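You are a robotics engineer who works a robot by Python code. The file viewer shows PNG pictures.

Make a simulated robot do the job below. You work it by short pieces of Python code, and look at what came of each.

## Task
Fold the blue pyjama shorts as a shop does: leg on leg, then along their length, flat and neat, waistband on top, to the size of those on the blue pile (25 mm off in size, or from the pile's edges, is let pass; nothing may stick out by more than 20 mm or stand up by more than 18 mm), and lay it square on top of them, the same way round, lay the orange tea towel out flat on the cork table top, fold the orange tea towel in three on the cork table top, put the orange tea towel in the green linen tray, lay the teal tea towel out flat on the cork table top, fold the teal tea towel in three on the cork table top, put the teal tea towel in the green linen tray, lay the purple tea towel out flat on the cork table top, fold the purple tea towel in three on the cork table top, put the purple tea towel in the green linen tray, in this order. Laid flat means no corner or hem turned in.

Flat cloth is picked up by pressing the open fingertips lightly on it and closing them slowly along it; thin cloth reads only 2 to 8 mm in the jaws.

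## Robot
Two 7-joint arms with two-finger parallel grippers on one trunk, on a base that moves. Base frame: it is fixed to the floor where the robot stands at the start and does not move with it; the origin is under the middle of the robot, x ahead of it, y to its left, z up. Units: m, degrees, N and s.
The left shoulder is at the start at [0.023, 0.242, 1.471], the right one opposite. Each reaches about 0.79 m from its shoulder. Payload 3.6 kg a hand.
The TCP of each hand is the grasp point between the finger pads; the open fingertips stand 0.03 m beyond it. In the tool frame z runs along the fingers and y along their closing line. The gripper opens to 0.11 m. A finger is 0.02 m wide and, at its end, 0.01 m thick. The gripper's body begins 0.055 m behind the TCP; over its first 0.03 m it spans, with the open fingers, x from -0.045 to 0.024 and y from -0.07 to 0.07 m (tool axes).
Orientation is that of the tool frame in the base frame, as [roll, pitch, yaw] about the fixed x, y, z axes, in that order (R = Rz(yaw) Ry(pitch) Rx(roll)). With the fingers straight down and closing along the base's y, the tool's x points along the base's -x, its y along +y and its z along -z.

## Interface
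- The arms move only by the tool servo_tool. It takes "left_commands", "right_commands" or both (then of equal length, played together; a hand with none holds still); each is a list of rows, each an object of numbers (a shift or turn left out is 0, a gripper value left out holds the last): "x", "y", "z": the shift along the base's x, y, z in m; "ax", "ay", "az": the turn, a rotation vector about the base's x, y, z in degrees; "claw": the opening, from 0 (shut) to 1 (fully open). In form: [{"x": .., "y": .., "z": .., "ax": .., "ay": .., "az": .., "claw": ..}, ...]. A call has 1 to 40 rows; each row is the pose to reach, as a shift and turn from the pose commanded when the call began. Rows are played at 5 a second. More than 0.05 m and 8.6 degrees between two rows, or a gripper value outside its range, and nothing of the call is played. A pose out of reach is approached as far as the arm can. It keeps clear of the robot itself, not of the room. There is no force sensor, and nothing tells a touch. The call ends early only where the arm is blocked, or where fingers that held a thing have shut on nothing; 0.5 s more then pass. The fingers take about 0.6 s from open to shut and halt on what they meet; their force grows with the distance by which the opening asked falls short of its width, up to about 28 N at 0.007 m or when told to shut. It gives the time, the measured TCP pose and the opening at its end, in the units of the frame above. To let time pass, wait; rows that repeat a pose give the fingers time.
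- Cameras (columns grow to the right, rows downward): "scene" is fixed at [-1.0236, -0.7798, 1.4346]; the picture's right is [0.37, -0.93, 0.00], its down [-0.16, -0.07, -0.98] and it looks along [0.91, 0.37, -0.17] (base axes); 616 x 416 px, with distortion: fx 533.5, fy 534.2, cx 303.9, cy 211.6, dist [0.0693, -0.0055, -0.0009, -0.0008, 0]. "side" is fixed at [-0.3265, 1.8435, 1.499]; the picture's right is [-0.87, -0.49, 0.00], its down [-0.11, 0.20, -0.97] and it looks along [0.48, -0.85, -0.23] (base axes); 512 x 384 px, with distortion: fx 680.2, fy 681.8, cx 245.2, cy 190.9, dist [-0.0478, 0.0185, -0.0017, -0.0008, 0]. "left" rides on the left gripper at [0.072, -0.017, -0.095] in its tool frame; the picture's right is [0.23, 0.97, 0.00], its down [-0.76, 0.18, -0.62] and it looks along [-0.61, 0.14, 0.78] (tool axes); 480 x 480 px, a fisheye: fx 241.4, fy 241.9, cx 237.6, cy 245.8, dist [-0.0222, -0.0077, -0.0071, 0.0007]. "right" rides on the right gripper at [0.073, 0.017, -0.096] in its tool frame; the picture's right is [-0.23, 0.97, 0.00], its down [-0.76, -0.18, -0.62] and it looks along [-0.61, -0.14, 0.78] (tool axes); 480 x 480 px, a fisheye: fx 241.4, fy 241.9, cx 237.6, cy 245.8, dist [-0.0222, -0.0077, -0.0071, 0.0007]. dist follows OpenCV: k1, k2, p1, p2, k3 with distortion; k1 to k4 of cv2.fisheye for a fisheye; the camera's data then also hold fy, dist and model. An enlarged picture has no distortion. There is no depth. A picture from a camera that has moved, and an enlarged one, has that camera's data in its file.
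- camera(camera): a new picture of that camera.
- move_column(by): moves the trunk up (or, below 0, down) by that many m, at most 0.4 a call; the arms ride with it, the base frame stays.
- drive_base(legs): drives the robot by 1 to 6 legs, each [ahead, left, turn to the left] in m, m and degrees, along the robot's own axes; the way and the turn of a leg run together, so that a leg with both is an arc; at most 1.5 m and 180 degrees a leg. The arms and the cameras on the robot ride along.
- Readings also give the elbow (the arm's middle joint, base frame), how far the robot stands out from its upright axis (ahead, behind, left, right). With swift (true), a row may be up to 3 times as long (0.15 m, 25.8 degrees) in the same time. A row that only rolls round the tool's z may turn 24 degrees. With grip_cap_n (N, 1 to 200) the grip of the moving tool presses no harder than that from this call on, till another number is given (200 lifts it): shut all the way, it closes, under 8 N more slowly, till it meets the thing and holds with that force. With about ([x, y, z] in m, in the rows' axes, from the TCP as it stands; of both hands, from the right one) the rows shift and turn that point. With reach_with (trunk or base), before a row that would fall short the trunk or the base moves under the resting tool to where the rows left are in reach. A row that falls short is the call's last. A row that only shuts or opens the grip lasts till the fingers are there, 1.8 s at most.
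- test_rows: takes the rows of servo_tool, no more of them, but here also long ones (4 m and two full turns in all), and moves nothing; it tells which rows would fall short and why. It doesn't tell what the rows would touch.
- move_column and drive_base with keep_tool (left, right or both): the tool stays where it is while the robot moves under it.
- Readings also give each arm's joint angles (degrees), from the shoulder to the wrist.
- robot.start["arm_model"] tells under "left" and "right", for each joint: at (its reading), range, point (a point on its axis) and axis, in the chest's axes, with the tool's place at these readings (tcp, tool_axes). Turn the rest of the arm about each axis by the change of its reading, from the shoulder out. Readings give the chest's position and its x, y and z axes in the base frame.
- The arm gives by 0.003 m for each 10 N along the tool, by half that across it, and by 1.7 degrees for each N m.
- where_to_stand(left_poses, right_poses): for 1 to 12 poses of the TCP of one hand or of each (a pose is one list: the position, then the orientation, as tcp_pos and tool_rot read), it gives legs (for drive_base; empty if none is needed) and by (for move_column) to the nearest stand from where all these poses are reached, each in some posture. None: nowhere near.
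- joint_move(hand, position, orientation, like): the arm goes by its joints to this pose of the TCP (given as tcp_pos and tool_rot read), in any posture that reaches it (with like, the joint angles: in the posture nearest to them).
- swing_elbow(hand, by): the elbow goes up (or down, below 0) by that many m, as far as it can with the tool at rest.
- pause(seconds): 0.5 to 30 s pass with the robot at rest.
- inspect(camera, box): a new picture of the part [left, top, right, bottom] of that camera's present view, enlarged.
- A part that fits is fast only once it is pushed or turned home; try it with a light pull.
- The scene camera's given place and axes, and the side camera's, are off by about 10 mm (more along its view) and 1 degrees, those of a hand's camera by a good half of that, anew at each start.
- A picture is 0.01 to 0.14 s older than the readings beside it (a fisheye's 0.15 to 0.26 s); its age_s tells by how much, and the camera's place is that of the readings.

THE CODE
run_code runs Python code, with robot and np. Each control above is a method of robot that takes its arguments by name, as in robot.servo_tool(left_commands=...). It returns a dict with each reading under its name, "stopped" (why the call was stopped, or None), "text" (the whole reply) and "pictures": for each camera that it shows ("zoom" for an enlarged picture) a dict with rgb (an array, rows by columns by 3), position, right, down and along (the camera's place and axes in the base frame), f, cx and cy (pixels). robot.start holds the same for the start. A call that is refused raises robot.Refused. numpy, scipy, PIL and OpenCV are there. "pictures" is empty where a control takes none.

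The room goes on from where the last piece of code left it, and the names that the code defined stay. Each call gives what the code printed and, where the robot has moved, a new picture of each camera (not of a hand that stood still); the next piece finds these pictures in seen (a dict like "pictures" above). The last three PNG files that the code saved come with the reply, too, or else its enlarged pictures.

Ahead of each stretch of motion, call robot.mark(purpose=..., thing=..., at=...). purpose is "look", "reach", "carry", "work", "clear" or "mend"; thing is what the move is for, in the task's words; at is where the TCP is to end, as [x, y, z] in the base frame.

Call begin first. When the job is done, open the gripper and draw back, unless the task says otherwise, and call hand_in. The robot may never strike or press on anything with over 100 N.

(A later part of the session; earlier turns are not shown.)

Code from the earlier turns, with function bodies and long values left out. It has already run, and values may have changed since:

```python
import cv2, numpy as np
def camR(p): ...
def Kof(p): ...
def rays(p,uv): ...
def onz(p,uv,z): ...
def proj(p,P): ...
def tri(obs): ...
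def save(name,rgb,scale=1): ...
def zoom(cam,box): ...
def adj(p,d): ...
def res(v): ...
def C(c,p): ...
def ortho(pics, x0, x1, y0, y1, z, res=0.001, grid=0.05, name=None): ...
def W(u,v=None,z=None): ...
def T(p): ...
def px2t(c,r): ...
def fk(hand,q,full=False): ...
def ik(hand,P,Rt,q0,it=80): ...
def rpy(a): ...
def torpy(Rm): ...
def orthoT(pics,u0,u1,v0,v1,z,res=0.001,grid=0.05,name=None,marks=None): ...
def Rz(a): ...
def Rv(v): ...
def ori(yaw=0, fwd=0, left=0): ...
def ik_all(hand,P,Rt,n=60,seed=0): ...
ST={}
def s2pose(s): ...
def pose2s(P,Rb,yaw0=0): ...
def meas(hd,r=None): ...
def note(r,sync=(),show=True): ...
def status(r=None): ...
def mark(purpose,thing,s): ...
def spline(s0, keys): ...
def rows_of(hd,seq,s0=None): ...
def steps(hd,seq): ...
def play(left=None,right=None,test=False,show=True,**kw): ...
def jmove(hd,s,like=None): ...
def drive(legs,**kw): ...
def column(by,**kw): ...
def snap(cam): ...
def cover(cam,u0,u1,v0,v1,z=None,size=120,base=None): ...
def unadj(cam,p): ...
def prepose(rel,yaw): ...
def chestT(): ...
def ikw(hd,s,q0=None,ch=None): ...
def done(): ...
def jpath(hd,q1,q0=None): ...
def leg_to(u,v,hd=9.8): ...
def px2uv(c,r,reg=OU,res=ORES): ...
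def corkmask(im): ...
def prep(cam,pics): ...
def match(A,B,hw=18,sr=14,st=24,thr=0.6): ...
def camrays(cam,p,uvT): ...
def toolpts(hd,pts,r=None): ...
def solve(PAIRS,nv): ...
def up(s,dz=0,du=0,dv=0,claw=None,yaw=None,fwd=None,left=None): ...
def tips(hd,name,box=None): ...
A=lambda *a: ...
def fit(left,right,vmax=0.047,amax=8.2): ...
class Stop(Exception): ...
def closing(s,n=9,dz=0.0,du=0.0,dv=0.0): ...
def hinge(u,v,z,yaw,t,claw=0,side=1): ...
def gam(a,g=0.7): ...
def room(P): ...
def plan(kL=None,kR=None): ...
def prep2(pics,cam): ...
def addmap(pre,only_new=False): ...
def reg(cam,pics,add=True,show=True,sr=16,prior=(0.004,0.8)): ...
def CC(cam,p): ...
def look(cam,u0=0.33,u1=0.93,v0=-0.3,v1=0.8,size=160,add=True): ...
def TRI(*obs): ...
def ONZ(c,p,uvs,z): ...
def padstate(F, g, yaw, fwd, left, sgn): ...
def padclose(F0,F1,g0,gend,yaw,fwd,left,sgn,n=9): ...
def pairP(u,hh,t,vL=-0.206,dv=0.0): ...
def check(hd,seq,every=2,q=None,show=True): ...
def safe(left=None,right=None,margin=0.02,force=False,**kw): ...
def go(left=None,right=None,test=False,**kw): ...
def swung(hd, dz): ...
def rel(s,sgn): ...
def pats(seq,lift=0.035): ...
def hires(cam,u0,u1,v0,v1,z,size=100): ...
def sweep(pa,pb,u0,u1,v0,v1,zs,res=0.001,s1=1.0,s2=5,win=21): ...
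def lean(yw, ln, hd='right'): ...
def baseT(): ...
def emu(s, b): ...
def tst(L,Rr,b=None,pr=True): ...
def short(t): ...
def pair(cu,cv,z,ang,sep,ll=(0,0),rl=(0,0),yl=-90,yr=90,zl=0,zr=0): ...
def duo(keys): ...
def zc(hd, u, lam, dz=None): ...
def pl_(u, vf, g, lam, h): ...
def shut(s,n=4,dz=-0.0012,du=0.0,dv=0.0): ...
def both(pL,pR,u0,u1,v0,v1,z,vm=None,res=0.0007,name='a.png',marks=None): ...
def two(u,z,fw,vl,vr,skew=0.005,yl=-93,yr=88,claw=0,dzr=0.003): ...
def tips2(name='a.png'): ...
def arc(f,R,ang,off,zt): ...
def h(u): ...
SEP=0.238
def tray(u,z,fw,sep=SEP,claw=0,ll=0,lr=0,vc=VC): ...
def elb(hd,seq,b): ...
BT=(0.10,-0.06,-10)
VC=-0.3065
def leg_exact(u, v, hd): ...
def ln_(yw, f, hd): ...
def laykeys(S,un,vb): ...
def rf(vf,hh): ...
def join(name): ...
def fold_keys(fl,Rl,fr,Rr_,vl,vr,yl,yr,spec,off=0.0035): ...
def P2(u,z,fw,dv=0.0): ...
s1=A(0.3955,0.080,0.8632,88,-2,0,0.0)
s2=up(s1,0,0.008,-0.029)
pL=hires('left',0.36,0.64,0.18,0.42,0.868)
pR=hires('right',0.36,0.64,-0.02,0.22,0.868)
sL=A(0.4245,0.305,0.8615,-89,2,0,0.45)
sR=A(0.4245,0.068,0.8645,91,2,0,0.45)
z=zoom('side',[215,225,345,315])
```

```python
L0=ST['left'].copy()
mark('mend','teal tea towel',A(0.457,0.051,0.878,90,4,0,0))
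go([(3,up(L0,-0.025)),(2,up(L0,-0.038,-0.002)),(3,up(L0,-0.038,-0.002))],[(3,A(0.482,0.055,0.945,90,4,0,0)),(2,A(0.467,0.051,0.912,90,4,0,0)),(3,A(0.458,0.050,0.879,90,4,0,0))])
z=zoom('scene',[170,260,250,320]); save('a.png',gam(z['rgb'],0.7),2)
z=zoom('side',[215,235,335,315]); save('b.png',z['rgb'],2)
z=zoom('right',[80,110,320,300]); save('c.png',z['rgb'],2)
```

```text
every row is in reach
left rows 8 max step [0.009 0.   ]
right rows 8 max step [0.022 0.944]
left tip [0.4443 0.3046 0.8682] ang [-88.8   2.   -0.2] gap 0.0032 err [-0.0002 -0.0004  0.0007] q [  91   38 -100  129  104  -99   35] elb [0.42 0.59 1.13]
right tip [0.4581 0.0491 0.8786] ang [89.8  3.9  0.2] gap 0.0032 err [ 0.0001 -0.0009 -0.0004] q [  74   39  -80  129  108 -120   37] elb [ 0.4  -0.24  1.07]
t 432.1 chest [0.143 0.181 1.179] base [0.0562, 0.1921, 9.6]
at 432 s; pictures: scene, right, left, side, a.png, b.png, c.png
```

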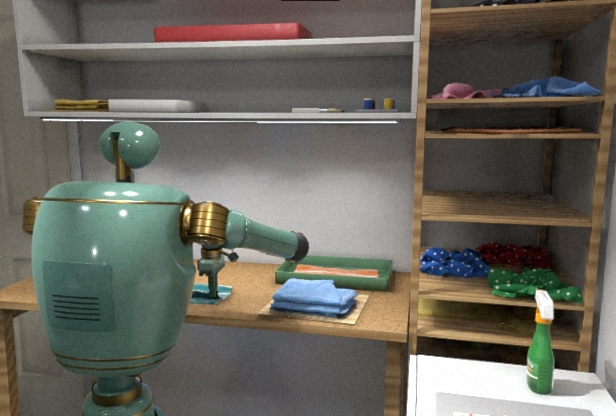

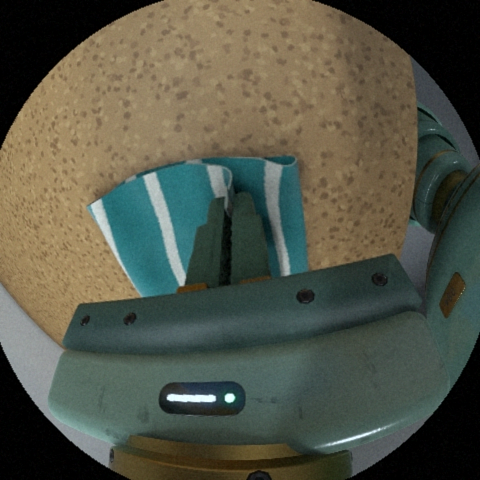

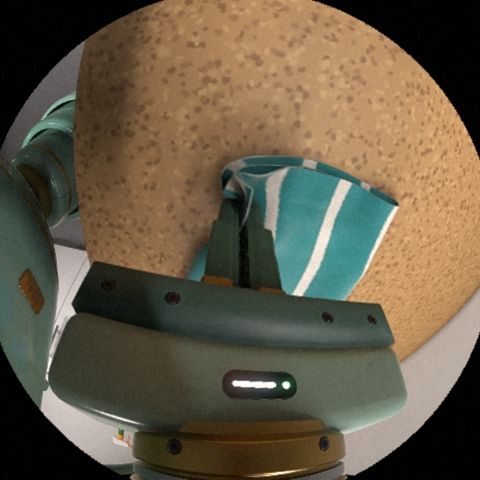

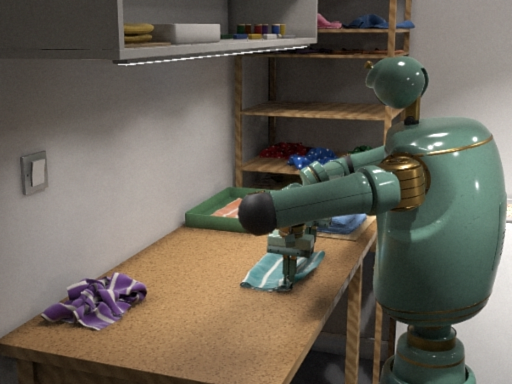

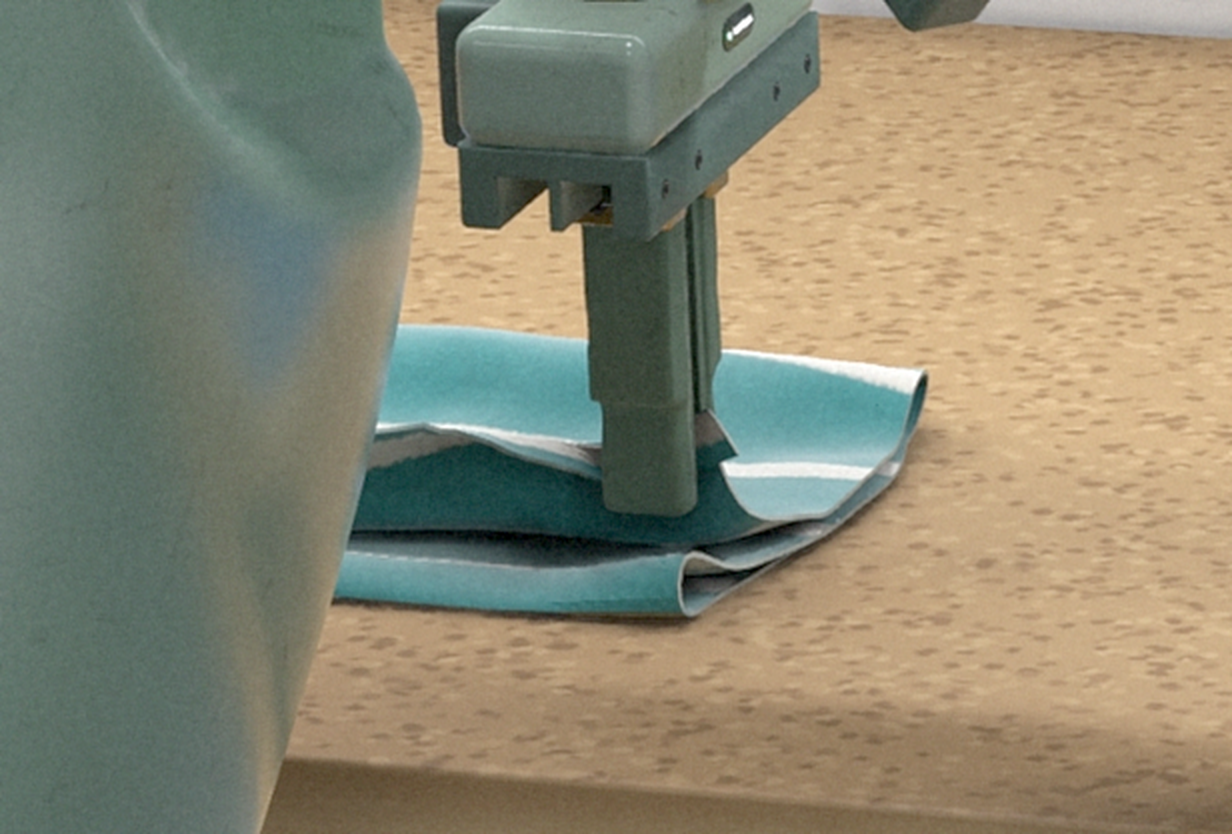

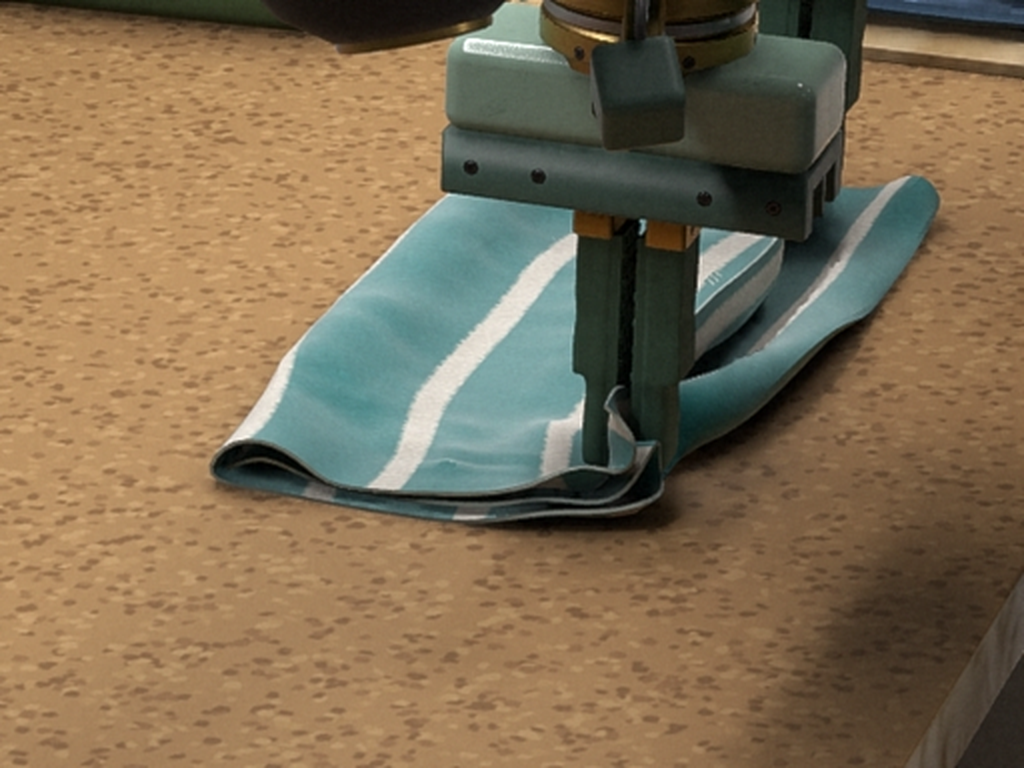

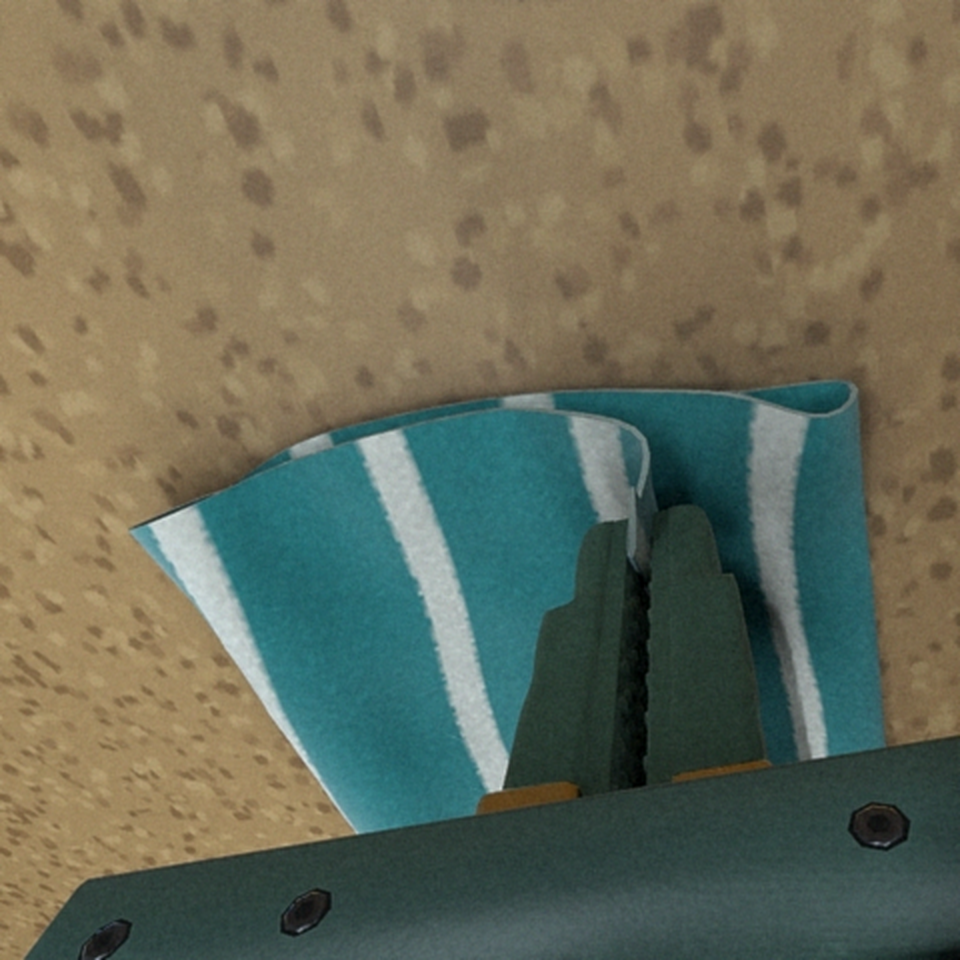

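```python
pR=look('right',0.33,0.70,-0.15,0.15)
pR=hires('right',0.36,0.62,-0.04,0.14,0.865)
orthoT(pR,0.36,0.62,-0.04,0.14,0.865,res=0.0003,grid=0.02,name='a.png')
pS=hires('side',0.36,0.70,-0.02,0.42,0.865,size=100)
orthoT(pS,0.36,0.70,-0.02,0.42,0.865,res=0.0006,grid=0.05,name='c.png')
```

```text
right reg n 212 med 0.12 mm; rot [0.24 0.26 0.37] true-told tip mm [-4.   0.5  0.7]
at 432 s; pictures: a.png, c.png
```

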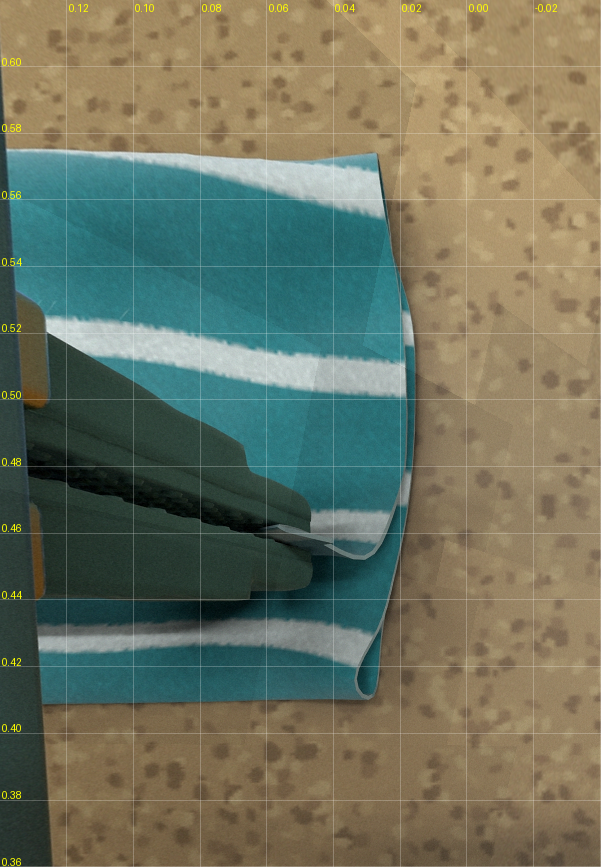

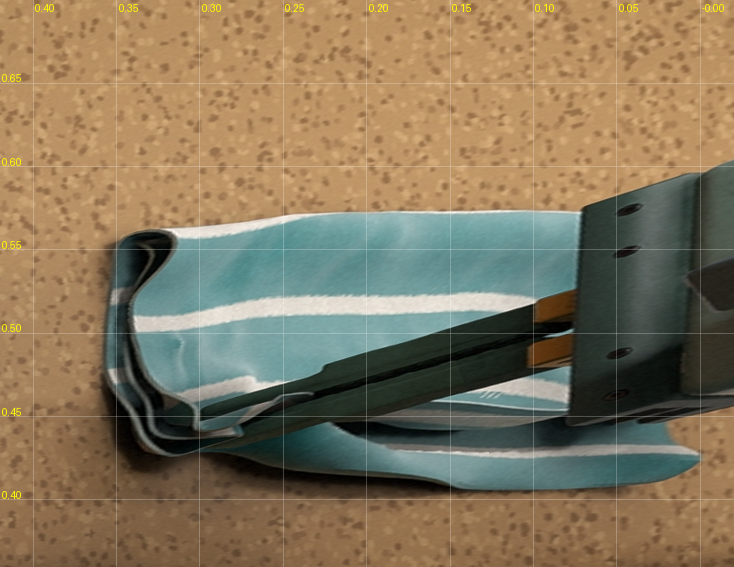

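```python
sR=A(0.429,0.059,0.8632,90,2.5,0,0.47)
mark('mend','teal tea towel',sR)
go(None,[(2,A(0.446,0.051,0.883,90,3.5,0,0.2)),(2,A(0.430,0.057,0.883,90,2.5,0,0.47)),(1,A(0.429,0.059,0.879,90,2.5,0,0.47)),(3,sR)])
z=zoom('scene',[170,260,250,320]); save('a.png',gam(z['rgb'],0.7),2)
z=zoom('right',[130,110,340,280]); save('c.png',z['rgb'],2)
```

```text
every row is in reach
right rows 8 max step [0.009 0.583]
left tip [0.4442 0.3049 0.8684] ang [-88.8   2.1  -0.2] gap 0.0032 err [-0.0003 -0.0001  0.0009] q [  91   38 -100  129  104  -99   35] elb [0.42 0.59 1.13]
right tip [0.4297 0.0585 0.8647] ang [90.   2.6 -0.2] gap 0.052 err [ 0.0007 -0.0005  0.0015] q [  73   38  -83  132  106 -119   42] elb [ 0.4  -0.23  1.06]
t 434.0 chest [0.143 0.181 1.179] base [0.0561, 0.1921, 9.6]
at 434 s; pictures: scene, right, side, a.png, c.png
```

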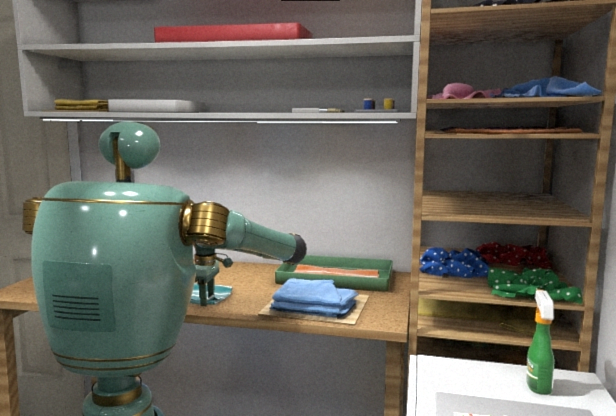

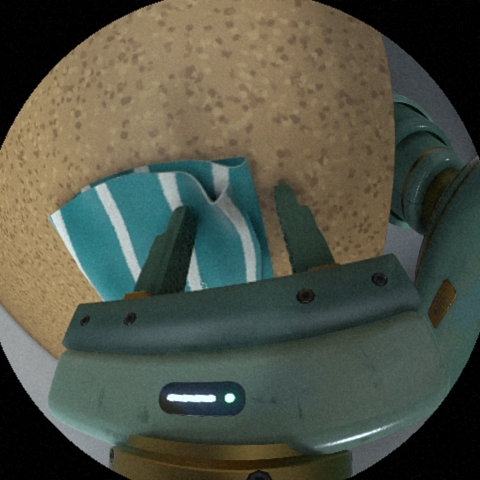

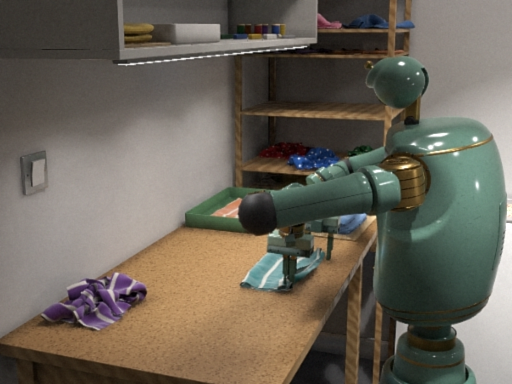

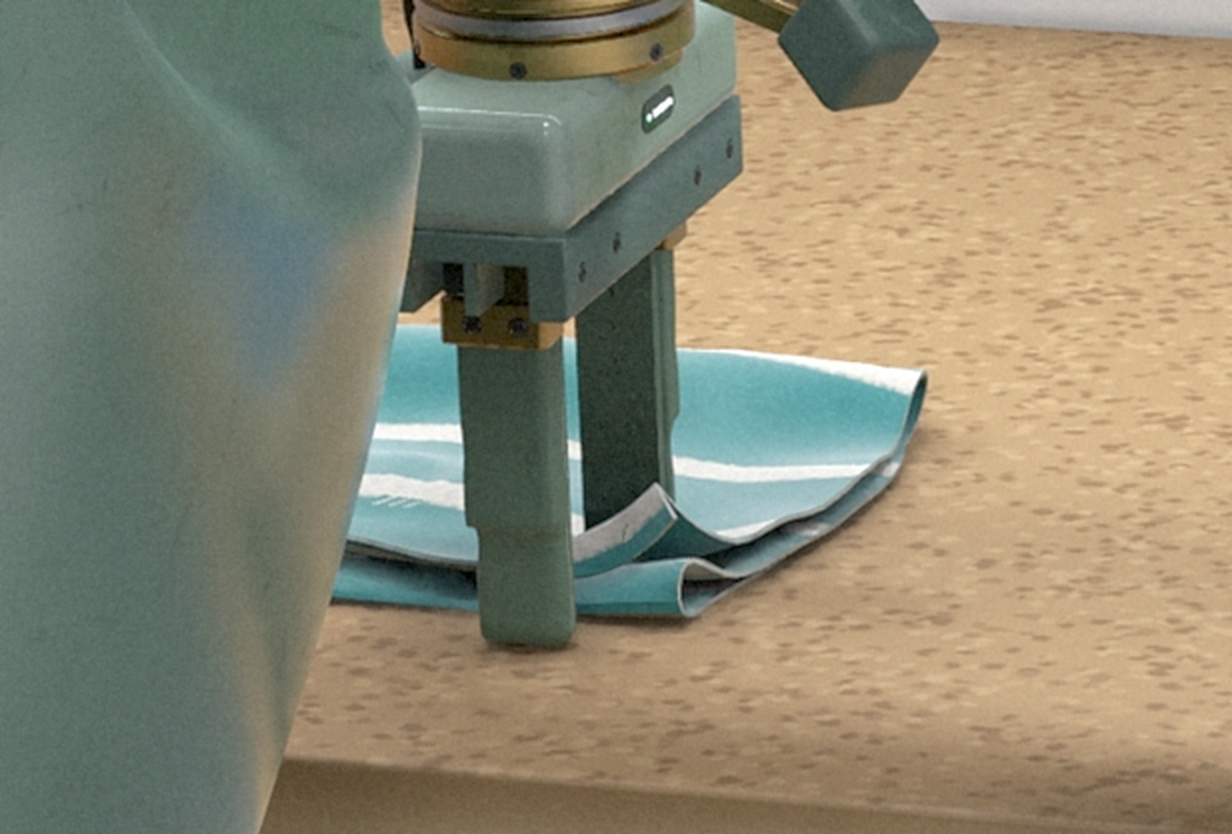

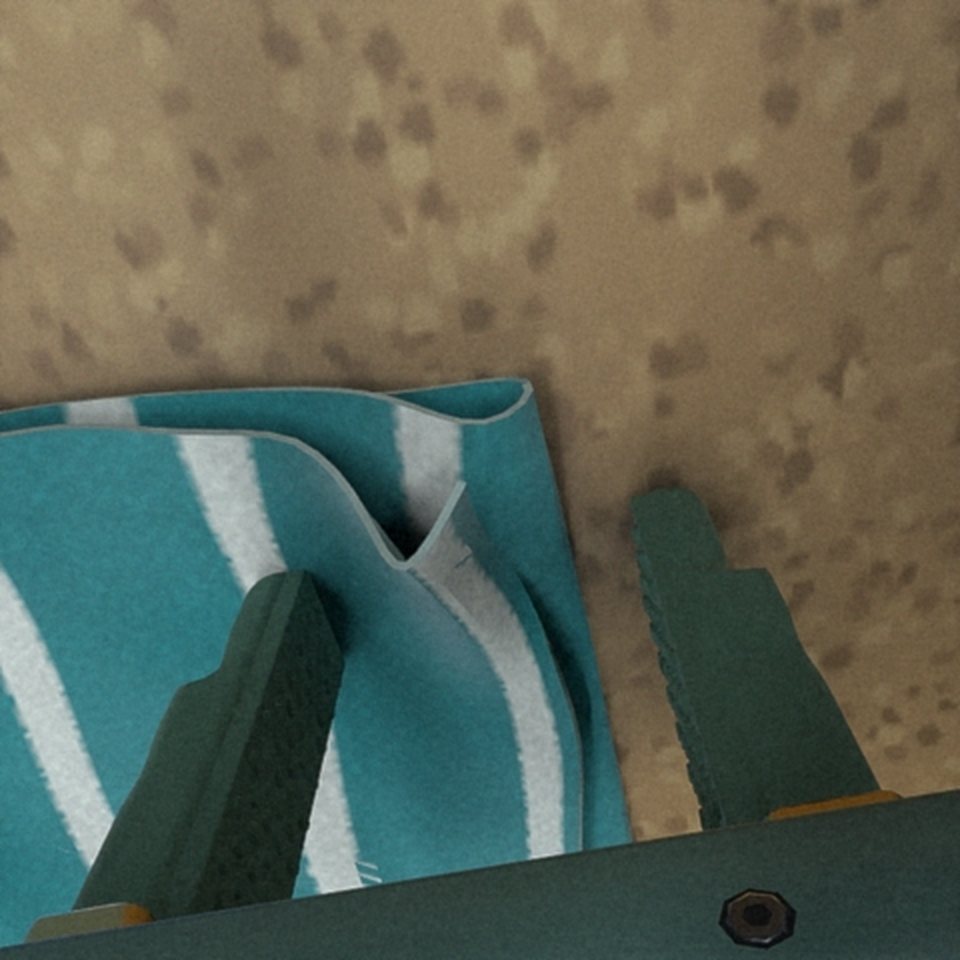

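```python
safe(None,shut(ST['right'],3,dz=-0.0006,du=0.020))
z=zoom('right',[130,110,340,280]); save('c.png',z['rgb'],2)
mark('carry','teal tea towel',up(ST['left'],0.04))
go([(3,up(ST['left'],0.04,0.004))],[(3,up(ST['right'],0.048,0.003))])
z=zoom('scene',[170,250,260,320]); save('a.png',gam(z['rgb'],0.7),2)
z=zoom('side',[215,225,345,315]); save('b.png',z['rgb'],2)
```

```text
every row is in reach
right rows 5 max step [0.007 0.   ]
left tip [0.4439 0.305  0.8684] ang [-88.8   2.1  -0.2] gap 0.0032 err [-0.0006  0.      0.0009] q [  90   38 -100  129  103  -99   35] elb [0.42 0.59 1.13]
right tip [0.4476 0.0591 0.8653] ang [90.2  2.3 -0.1] gap 0.0052 err [-0.0014  0.0001  0.0027] q [  72   37  -81  128  107 -120   38] elb [ 0.4  -0.23  1.06]
t 435.5 chest [0.142 0.181 1.18 ] base [0.0561, 0.1921, 9.6]
every row is in reach
left rows 3 max step [0.017 0.   ]
right rows 3 max step [0.02 0.  ]
left tip [0.4487 0.3047 0.9079] ang [-88.8   2.   -0.2] gap 0.003 err [ 0.0002 -0.0003  0.0004] q [  97   38  -98  130  112 -101   35] elb [0.43 0.59 1.16]
right tip [0.4522 0.0587 0.9108] ang [90.1  2.4 -0.1] gap 0.0048 err [ 0.0002 -0.0003  0.0002] q [  80   37  -80  130  117 -121   41] elb [ 0.42 -0.23  1.1 ]
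t 436.6 chest [0.143 0.181 1.18 ] base [0.0562, 0.1921, 9.6]
at 437 s; pictures: scene, right, left, side, c.png, a.png, b.png
```

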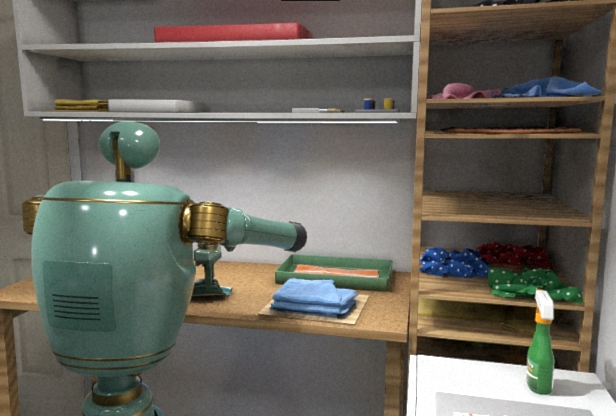

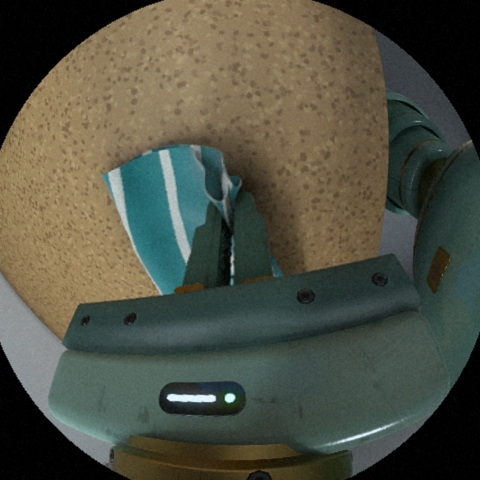

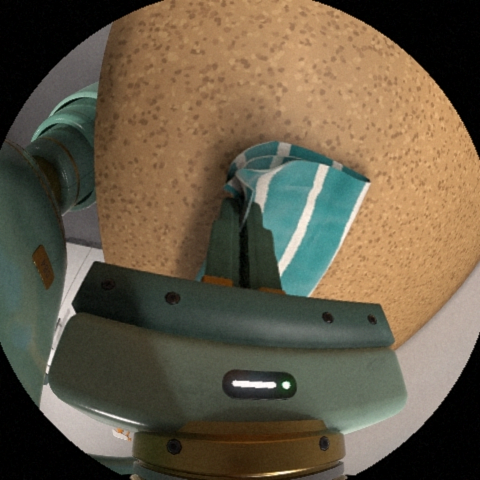

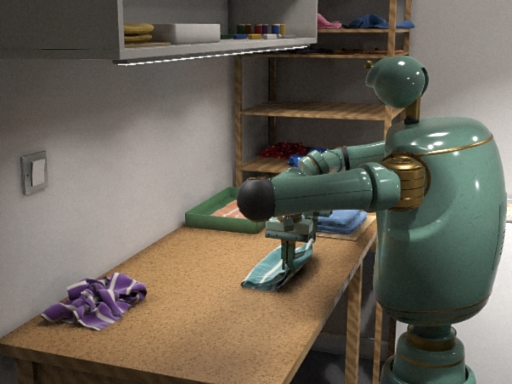

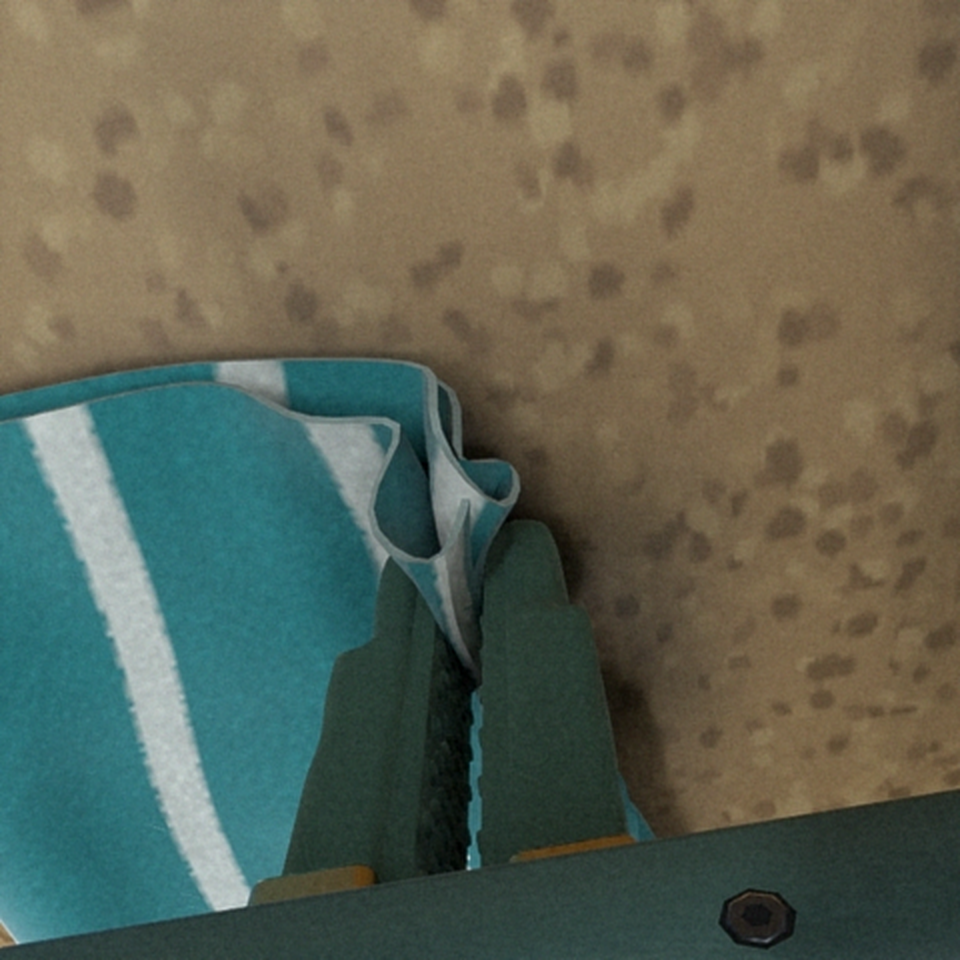

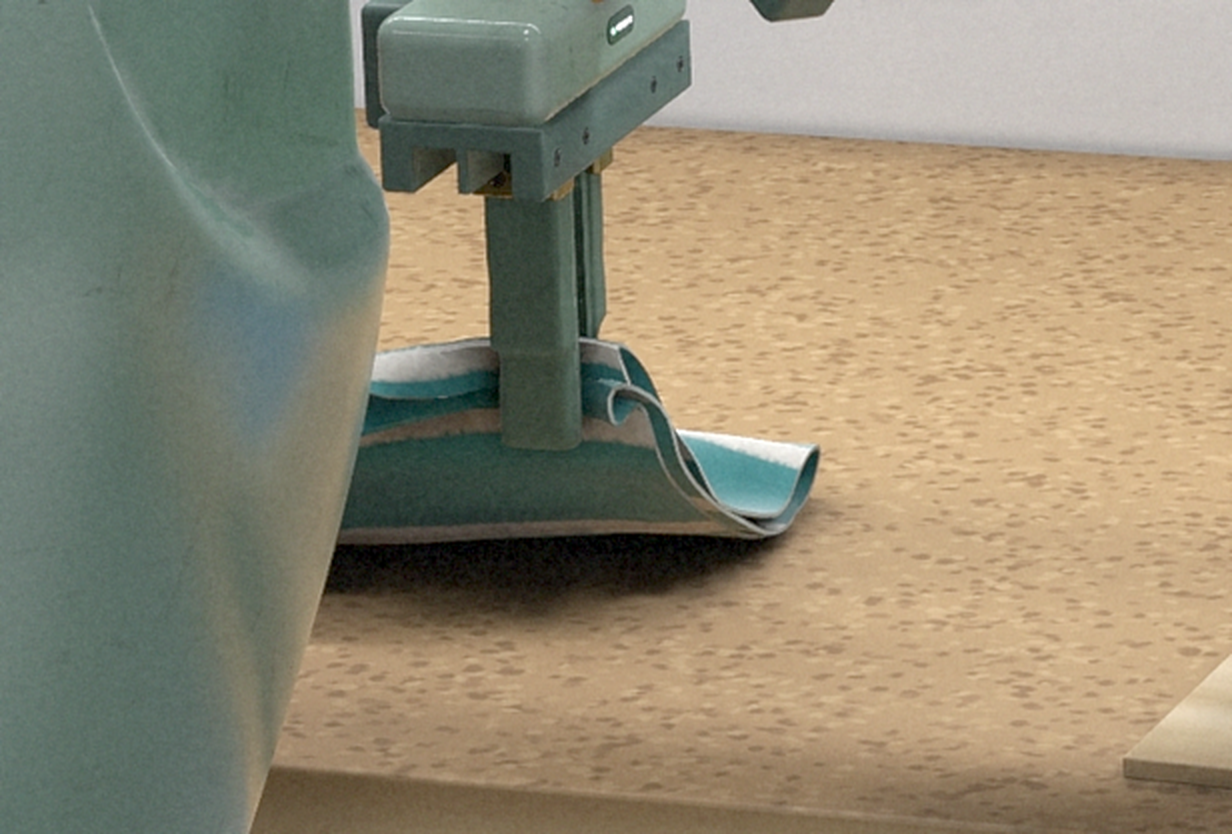

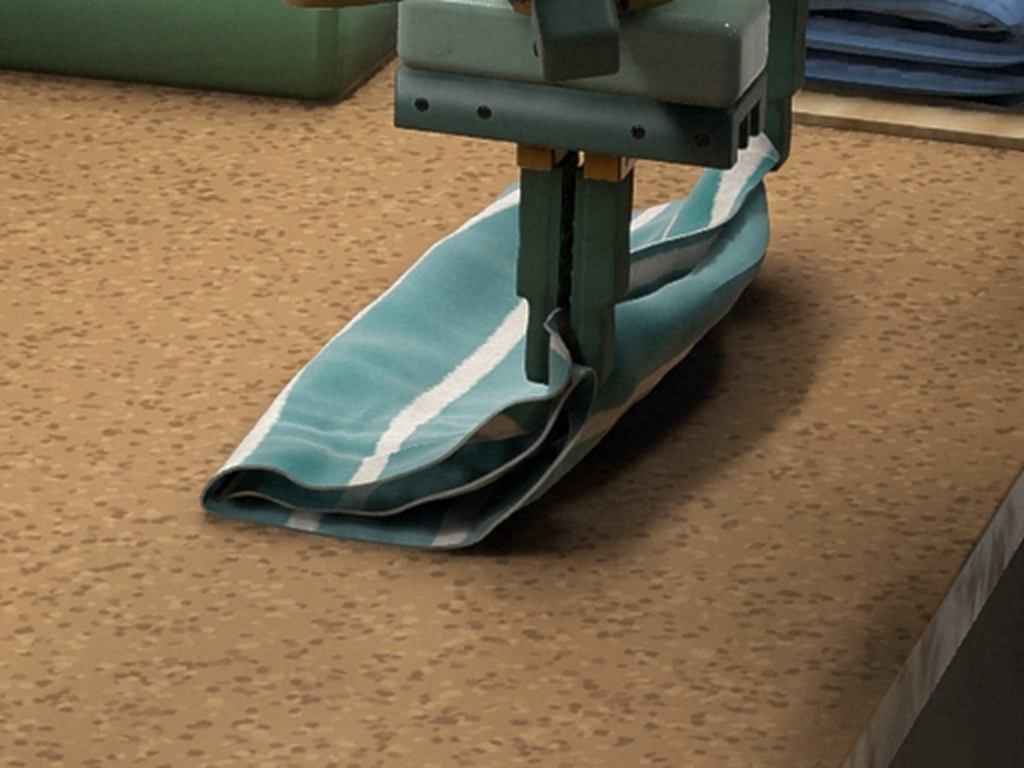

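```python
z=zoom('left',[195,140,295,240]); save('a.png',gam(z['rgb'],0.7),2)
z=zoom('side',[265,250,310,292]); save('b.png',gam(z['rgb'],0.7),2)
print(SEP,VC,BT if 'BT' in globals() else None)
```

```text
0.238 -0.3065 (0.1, -0.06, -10)
at 437 s; pictures: a.png, b.png
```

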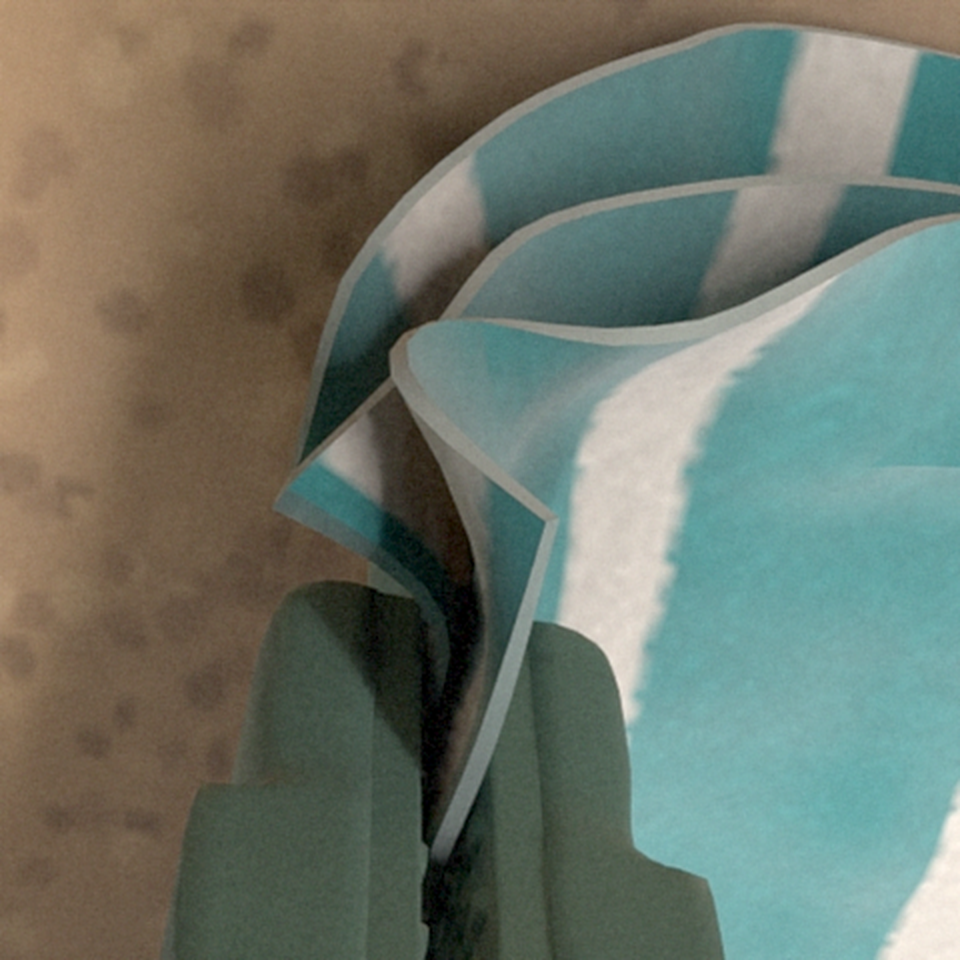

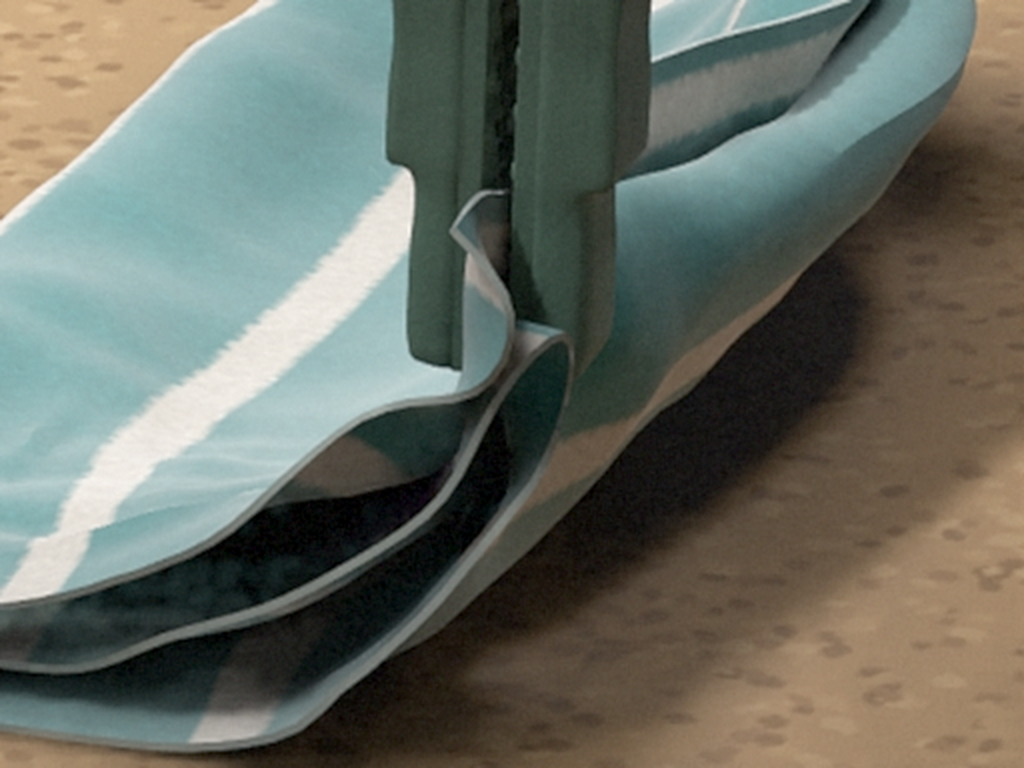

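```python
BT=(0.09,-0.06,-10); SP=0.246
car=[emu(s,BT) for s in tray(0.79,1.09,35,sep=SP)]
print(np.round(car,3))
L0,R0=ST['left'].copy(),ST['right'].copy()
K=[(5,(up(L0,0.125,0.075,fwd=8),up(R0,0.125,0.075,fwd=8))),(8,tuple(car))]
mark('carry','teal tea towel',tray(0.75,0.9,28)[0])
go(*duo(K))
z=zoom('side',[120,150,340,315]); save('b.png',z['rgb'],2)
```

```text
[[  0.799   0.176   1.09  -80.2    34.489   5.957   0.   ]
 [  0.841  -0.066   1.094  99.8    34.489   5.957   0.   ]]
every row is in reach
left rows 14 max step [0.042 4.001]
right rows 14 max step [0.047 4.072]
left tip [0.7985 0.1766 1.0898] ang [-80.2  34.4   6.2] gap 0.003 err [-0.0005  0.0004 -0.0002] q [108  -9 -86  39  93 -96  -2] elb [0.46 0.35 1.23]
right tip [ 0.8415 -0.0666  1.0933] ang [99.8 34.6  5.9] gap 0.0048 err [ 0.0006 -0.0003 -0.0007] q [  91   21  -44   53   80 -100  -50] elb [ 0.46 -0.15  1.16]
t 440.4 chest [0.144 0.181 1.179] base [0.0561, 0.1922, 9.7]
at 441 s; pictures: scene, right, left, side, b.png
```

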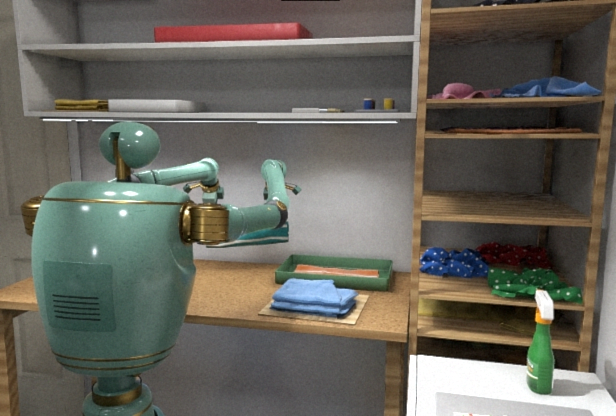

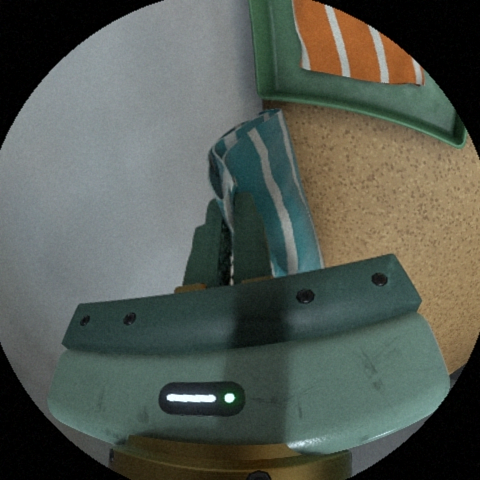

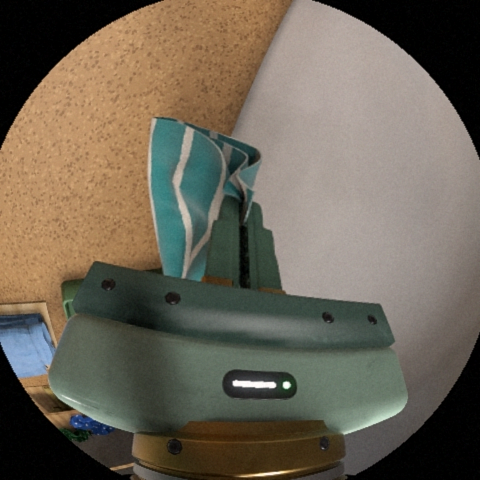

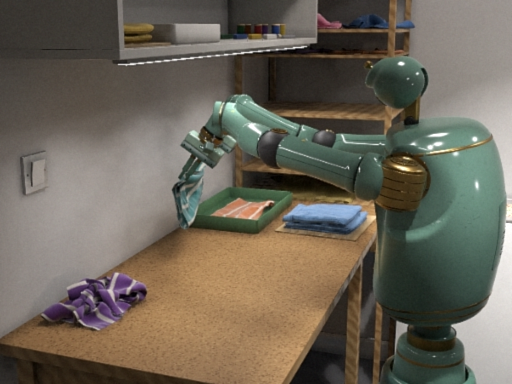

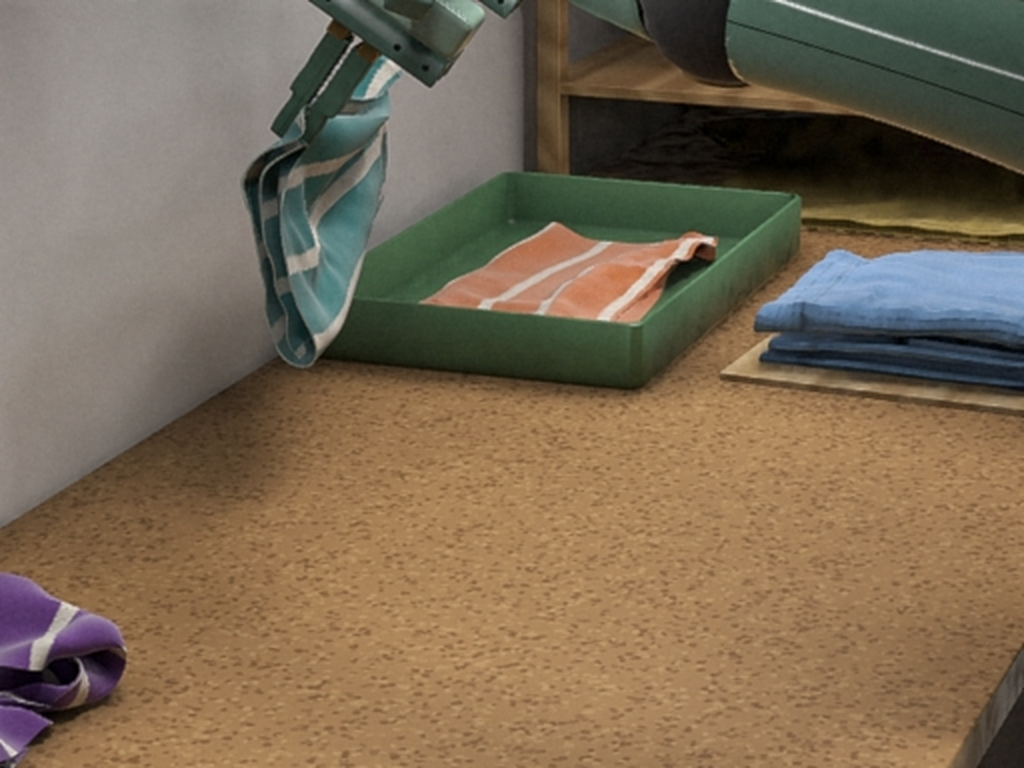

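```python
lg=leg_exact(*BT); print(lg)
r=drive([lg]); print(r['stopped']); status(); print(baseT())
z=zoom('side',[170,130,320,245]); save('a.png',z['rgb'],2)
z=zoom('scene',[250,200,410,320]); save('b.png',z['rgb'],2)
```

```text
[0.023137856843048112, -0.23903643592727983, -9.899999999999999]
left tip [ 0.7903 -0.1842  1.0897] ang [-89.9  34.8   0.1] gap 0.003 err [0. 0. 0.] q [108  -9 -86  38  93 -96  -3] elb [0.49 0.04 1.23]
right tip [ 0.7898 -0.4311  1.0931] ang [89.9 35.1 -0.1] gap 0.0048 err [0. 0. 0.] q [  91   21  -44   53   80 -100  -50] elb [ 0.4  -0.45  1.16]
t 444.8 chest [ 0.145 -0.067  1.179] base [0.1001, -0.0431, -0.1]
None
left tip [ 0.7903 -0.1842  1.0897] ang [-89.9  34.8   0.1] gap 0.003 err [0. 0. 0.] q [108  -9 -86  38  93 -96  -3] elb [0.49 0.04 1.23]
right tip [ 0.7898 -0.4311  1.0931] ang [89.9 35.1 -0.1] gap 0.0048 err [0. 0. 0.] q [  91   21  -44   53   80 -100  -50] elb [ 0.4  -0.45  1.16]
t 444.8 chest [ 0.145 -0.067  1.179] base [0.1001, -0.0431, -0.1]
[ 0.0913 -0.0595 -9.9   ]
at 445 s; pictures: scene, right, left, side, a.png, b.png
```

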